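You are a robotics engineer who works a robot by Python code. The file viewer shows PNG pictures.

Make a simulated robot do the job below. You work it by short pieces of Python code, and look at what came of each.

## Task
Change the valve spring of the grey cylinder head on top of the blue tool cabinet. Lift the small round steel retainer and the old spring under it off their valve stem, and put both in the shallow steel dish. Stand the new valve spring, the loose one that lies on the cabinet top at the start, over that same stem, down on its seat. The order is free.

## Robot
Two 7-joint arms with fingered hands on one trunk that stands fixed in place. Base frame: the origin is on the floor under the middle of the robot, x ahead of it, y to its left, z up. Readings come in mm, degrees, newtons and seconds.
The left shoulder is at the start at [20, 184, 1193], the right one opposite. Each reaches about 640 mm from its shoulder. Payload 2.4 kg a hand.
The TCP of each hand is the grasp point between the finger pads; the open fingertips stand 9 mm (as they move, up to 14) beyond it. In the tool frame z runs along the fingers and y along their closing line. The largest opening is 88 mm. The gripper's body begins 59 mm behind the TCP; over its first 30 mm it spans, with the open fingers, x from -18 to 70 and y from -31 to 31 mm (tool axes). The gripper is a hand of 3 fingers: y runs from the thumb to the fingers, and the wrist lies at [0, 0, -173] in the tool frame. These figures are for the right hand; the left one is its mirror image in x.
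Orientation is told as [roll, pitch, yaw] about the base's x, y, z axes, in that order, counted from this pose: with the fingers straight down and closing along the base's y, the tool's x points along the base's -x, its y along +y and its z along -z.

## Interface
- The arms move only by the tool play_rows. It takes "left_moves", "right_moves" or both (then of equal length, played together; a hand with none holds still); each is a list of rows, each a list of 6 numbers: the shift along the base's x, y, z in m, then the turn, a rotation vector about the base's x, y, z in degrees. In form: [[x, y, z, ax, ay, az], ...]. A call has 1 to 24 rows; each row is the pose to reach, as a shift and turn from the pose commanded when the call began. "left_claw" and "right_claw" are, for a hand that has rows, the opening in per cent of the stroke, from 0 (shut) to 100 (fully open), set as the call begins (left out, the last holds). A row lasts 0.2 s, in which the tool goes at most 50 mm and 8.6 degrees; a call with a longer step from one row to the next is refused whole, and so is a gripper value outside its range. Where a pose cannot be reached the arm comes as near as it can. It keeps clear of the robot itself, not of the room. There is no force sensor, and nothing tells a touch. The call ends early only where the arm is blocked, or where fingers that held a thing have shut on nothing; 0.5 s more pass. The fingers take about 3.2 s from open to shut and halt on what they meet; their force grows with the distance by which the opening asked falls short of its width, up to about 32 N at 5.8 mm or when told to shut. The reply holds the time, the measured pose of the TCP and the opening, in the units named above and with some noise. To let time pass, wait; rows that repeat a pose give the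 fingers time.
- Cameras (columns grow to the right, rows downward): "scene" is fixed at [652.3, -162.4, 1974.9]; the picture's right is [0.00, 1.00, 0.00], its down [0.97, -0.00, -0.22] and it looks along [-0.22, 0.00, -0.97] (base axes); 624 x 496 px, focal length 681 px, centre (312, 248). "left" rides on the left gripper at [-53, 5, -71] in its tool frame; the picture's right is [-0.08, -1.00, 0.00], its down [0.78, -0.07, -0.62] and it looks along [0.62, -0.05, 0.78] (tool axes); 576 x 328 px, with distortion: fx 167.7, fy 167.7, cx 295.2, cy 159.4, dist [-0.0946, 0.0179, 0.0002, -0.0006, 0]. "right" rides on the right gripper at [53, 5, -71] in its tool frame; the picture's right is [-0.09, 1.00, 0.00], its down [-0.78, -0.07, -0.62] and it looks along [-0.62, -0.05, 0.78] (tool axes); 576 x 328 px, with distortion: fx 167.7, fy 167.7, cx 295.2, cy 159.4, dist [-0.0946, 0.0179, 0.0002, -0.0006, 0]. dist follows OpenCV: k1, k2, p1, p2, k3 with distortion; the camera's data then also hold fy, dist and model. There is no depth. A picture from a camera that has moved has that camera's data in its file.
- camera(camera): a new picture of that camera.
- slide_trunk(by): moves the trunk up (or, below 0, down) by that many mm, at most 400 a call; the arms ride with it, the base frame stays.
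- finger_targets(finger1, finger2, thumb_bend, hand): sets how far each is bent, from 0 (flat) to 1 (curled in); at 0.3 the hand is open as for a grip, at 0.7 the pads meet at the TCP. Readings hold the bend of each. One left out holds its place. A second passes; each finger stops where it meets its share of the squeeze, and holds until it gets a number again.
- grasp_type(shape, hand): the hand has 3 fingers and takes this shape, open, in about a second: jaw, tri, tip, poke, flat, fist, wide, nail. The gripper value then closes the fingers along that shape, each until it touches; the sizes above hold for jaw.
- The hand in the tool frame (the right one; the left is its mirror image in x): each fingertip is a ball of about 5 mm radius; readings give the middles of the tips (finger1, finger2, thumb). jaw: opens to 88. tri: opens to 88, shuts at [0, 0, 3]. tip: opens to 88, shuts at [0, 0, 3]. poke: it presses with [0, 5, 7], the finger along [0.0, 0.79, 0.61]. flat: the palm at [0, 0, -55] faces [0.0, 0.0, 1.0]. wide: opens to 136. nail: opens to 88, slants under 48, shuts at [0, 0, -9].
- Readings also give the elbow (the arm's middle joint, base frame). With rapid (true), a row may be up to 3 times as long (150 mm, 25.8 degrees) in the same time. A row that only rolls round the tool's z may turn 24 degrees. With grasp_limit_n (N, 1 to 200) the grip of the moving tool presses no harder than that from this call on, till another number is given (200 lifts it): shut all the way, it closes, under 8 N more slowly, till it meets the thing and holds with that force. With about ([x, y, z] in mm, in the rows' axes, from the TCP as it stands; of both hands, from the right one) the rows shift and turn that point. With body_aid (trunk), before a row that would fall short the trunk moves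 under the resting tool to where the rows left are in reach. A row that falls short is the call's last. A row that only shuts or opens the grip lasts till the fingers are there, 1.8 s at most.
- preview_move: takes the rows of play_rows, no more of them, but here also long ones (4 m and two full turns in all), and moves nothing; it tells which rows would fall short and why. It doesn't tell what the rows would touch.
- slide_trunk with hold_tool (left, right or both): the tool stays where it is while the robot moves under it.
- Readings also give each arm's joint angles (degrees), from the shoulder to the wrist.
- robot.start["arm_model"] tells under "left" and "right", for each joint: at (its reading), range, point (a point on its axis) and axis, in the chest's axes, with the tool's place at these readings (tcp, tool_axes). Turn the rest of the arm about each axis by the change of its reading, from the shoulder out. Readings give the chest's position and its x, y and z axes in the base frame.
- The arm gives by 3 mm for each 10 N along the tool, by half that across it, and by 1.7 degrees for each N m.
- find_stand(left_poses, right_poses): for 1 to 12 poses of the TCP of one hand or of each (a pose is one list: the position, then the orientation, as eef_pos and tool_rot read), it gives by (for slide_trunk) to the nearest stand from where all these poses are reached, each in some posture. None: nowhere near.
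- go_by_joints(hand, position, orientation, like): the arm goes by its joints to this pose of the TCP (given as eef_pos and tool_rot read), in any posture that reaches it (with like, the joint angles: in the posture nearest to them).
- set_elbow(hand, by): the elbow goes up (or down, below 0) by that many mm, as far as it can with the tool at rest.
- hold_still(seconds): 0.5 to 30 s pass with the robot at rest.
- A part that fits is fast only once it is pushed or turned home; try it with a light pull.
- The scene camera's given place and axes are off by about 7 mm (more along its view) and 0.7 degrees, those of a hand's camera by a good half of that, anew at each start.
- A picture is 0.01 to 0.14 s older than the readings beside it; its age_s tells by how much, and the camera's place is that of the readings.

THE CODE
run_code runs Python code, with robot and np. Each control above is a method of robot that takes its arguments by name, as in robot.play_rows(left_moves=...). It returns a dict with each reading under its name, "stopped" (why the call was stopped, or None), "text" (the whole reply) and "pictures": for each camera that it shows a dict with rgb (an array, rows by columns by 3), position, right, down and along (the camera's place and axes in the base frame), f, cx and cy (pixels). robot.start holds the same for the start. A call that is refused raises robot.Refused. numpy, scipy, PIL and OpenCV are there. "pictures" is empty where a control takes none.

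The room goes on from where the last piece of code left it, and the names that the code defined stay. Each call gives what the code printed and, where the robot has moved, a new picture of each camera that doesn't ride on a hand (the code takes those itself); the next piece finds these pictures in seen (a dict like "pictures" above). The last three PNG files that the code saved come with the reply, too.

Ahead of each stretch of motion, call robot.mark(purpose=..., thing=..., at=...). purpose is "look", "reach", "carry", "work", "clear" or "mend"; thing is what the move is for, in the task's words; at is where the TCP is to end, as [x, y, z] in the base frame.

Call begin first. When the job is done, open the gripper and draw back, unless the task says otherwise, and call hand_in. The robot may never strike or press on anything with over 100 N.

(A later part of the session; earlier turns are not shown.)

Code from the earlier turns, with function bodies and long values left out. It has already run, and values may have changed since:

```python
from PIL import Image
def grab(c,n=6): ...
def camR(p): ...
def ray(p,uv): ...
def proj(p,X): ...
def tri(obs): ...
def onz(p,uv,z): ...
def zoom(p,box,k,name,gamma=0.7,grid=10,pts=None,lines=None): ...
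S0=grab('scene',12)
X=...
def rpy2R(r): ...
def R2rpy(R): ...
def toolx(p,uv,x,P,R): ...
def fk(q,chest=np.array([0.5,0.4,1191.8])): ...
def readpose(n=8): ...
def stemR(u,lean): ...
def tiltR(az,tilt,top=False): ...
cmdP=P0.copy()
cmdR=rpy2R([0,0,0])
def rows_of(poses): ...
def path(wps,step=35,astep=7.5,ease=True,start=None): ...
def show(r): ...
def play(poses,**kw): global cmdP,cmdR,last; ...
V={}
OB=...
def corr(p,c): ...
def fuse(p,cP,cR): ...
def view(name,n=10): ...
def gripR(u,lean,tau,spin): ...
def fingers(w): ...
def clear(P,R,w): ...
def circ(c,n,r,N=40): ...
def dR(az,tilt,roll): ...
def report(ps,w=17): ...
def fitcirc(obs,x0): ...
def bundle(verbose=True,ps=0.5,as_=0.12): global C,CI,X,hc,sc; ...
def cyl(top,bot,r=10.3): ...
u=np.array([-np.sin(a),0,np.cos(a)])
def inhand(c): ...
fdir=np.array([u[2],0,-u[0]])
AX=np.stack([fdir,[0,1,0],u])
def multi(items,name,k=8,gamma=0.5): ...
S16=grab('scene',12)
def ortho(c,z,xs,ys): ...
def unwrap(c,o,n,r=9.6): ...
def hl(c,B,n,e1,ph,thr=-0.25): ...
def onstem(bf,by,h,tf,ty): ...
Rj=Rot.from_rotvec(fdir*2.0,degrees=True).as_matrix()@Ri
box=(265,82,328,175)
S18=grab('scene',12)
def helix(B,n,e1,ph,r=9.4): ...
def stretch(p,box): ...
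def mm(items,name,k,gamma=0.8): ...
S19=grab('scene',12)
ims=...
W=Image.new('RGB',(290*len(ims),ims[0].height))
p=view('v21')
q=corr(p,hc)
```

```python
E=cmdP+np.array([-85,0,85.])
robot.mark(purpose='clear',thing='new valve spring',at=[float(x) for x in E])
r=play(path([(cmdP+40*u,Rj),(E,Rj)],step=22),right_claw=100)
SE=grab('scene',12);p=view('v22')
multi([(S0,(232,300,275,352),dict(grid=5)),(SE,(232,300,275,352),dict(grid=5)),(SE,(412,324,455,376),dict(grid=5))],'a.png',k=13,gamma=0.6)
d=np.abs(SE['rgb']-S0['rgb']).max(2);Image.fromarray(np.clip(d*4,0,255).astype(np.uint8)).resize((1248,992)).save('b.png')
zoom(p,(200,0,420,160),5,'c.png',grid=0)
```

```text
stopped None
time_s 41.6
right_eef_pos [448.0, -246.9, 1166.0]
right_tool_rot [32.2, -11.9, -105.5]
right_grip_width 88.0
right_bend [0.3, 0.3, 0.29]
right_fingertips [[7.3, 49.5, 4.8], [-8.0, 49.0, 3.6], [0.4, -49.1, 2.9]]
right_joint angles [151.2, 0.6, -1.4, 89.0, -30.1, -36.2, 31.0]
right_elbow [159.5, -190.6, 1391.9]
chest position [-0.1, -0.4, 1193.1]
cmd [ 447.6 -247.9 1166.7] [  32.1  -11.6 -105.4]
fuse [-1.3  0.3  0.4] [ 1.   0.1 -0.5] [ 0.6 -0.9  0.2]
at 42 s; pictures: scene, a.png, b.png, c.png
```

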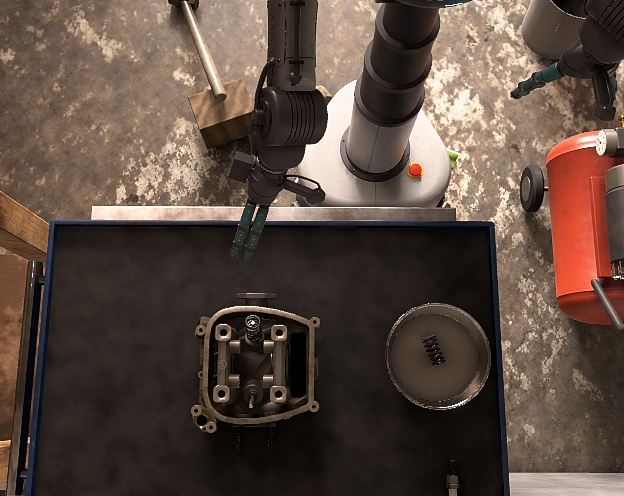

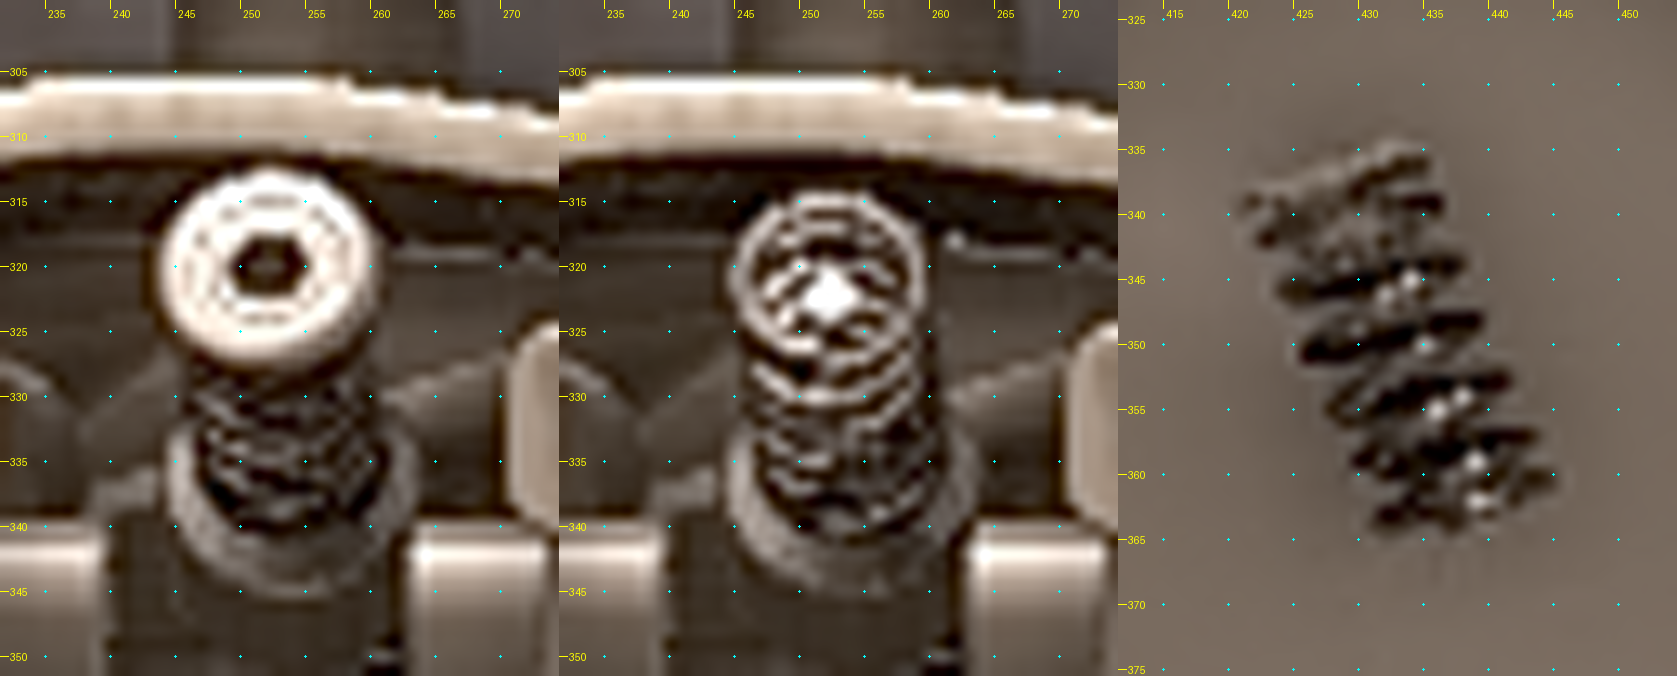

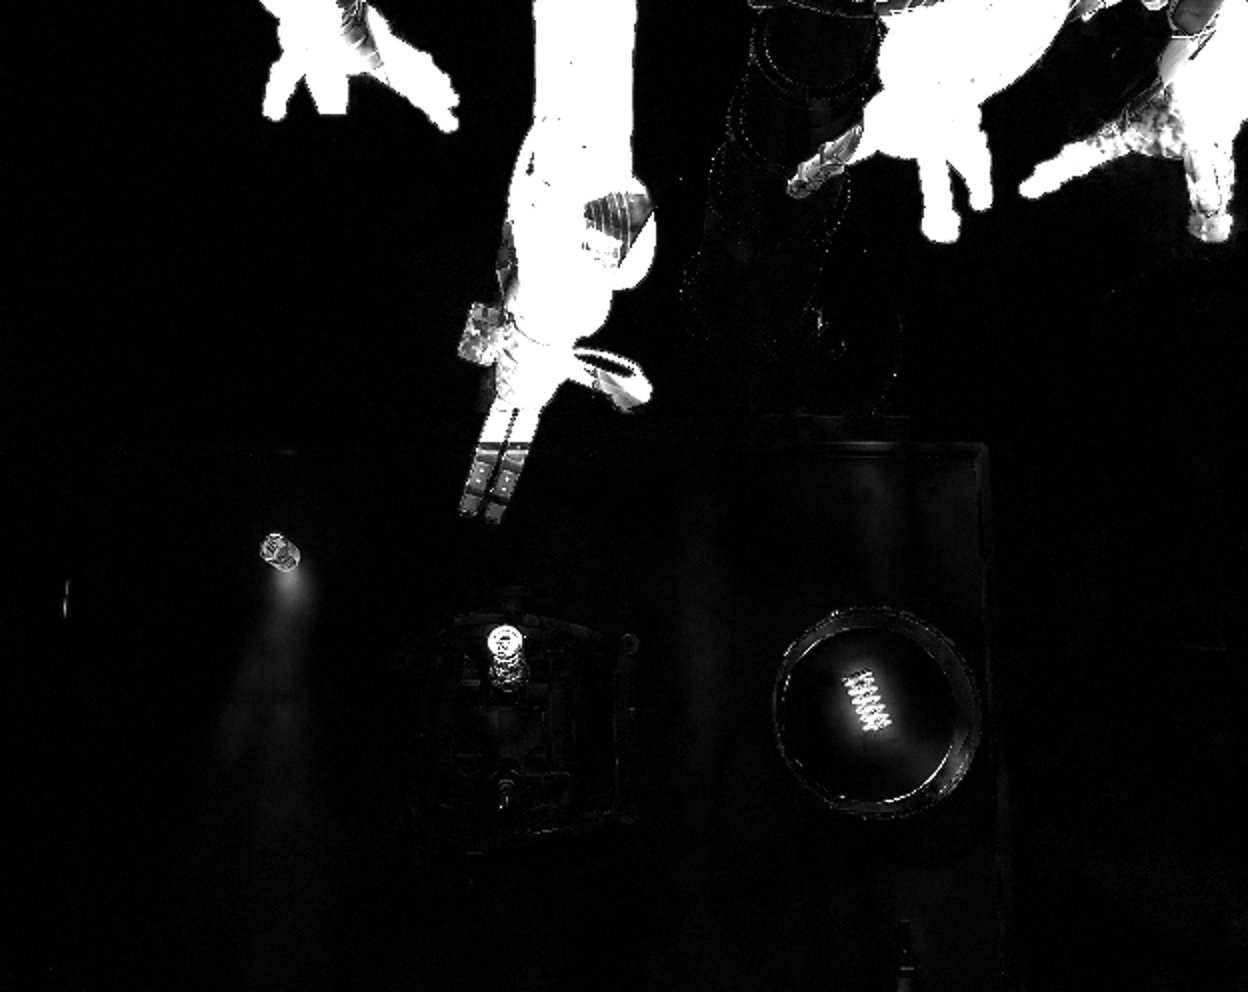

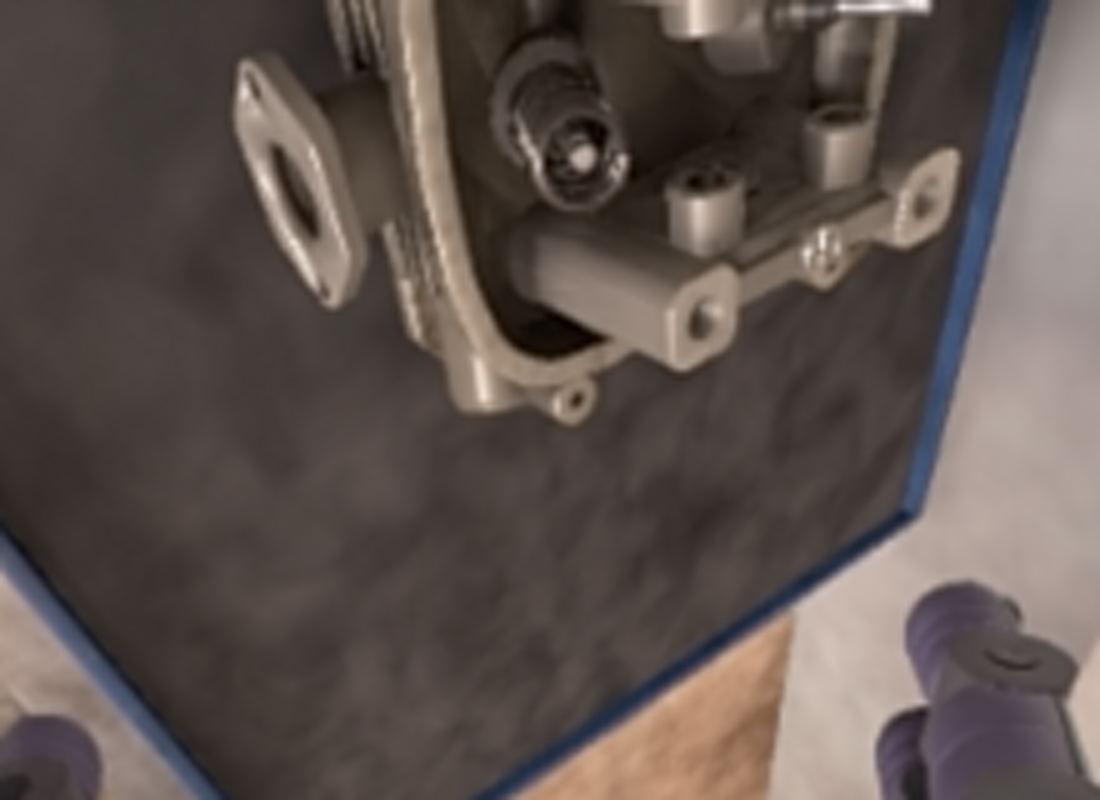

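Request:
hand_in()

```text
Handed in.
```

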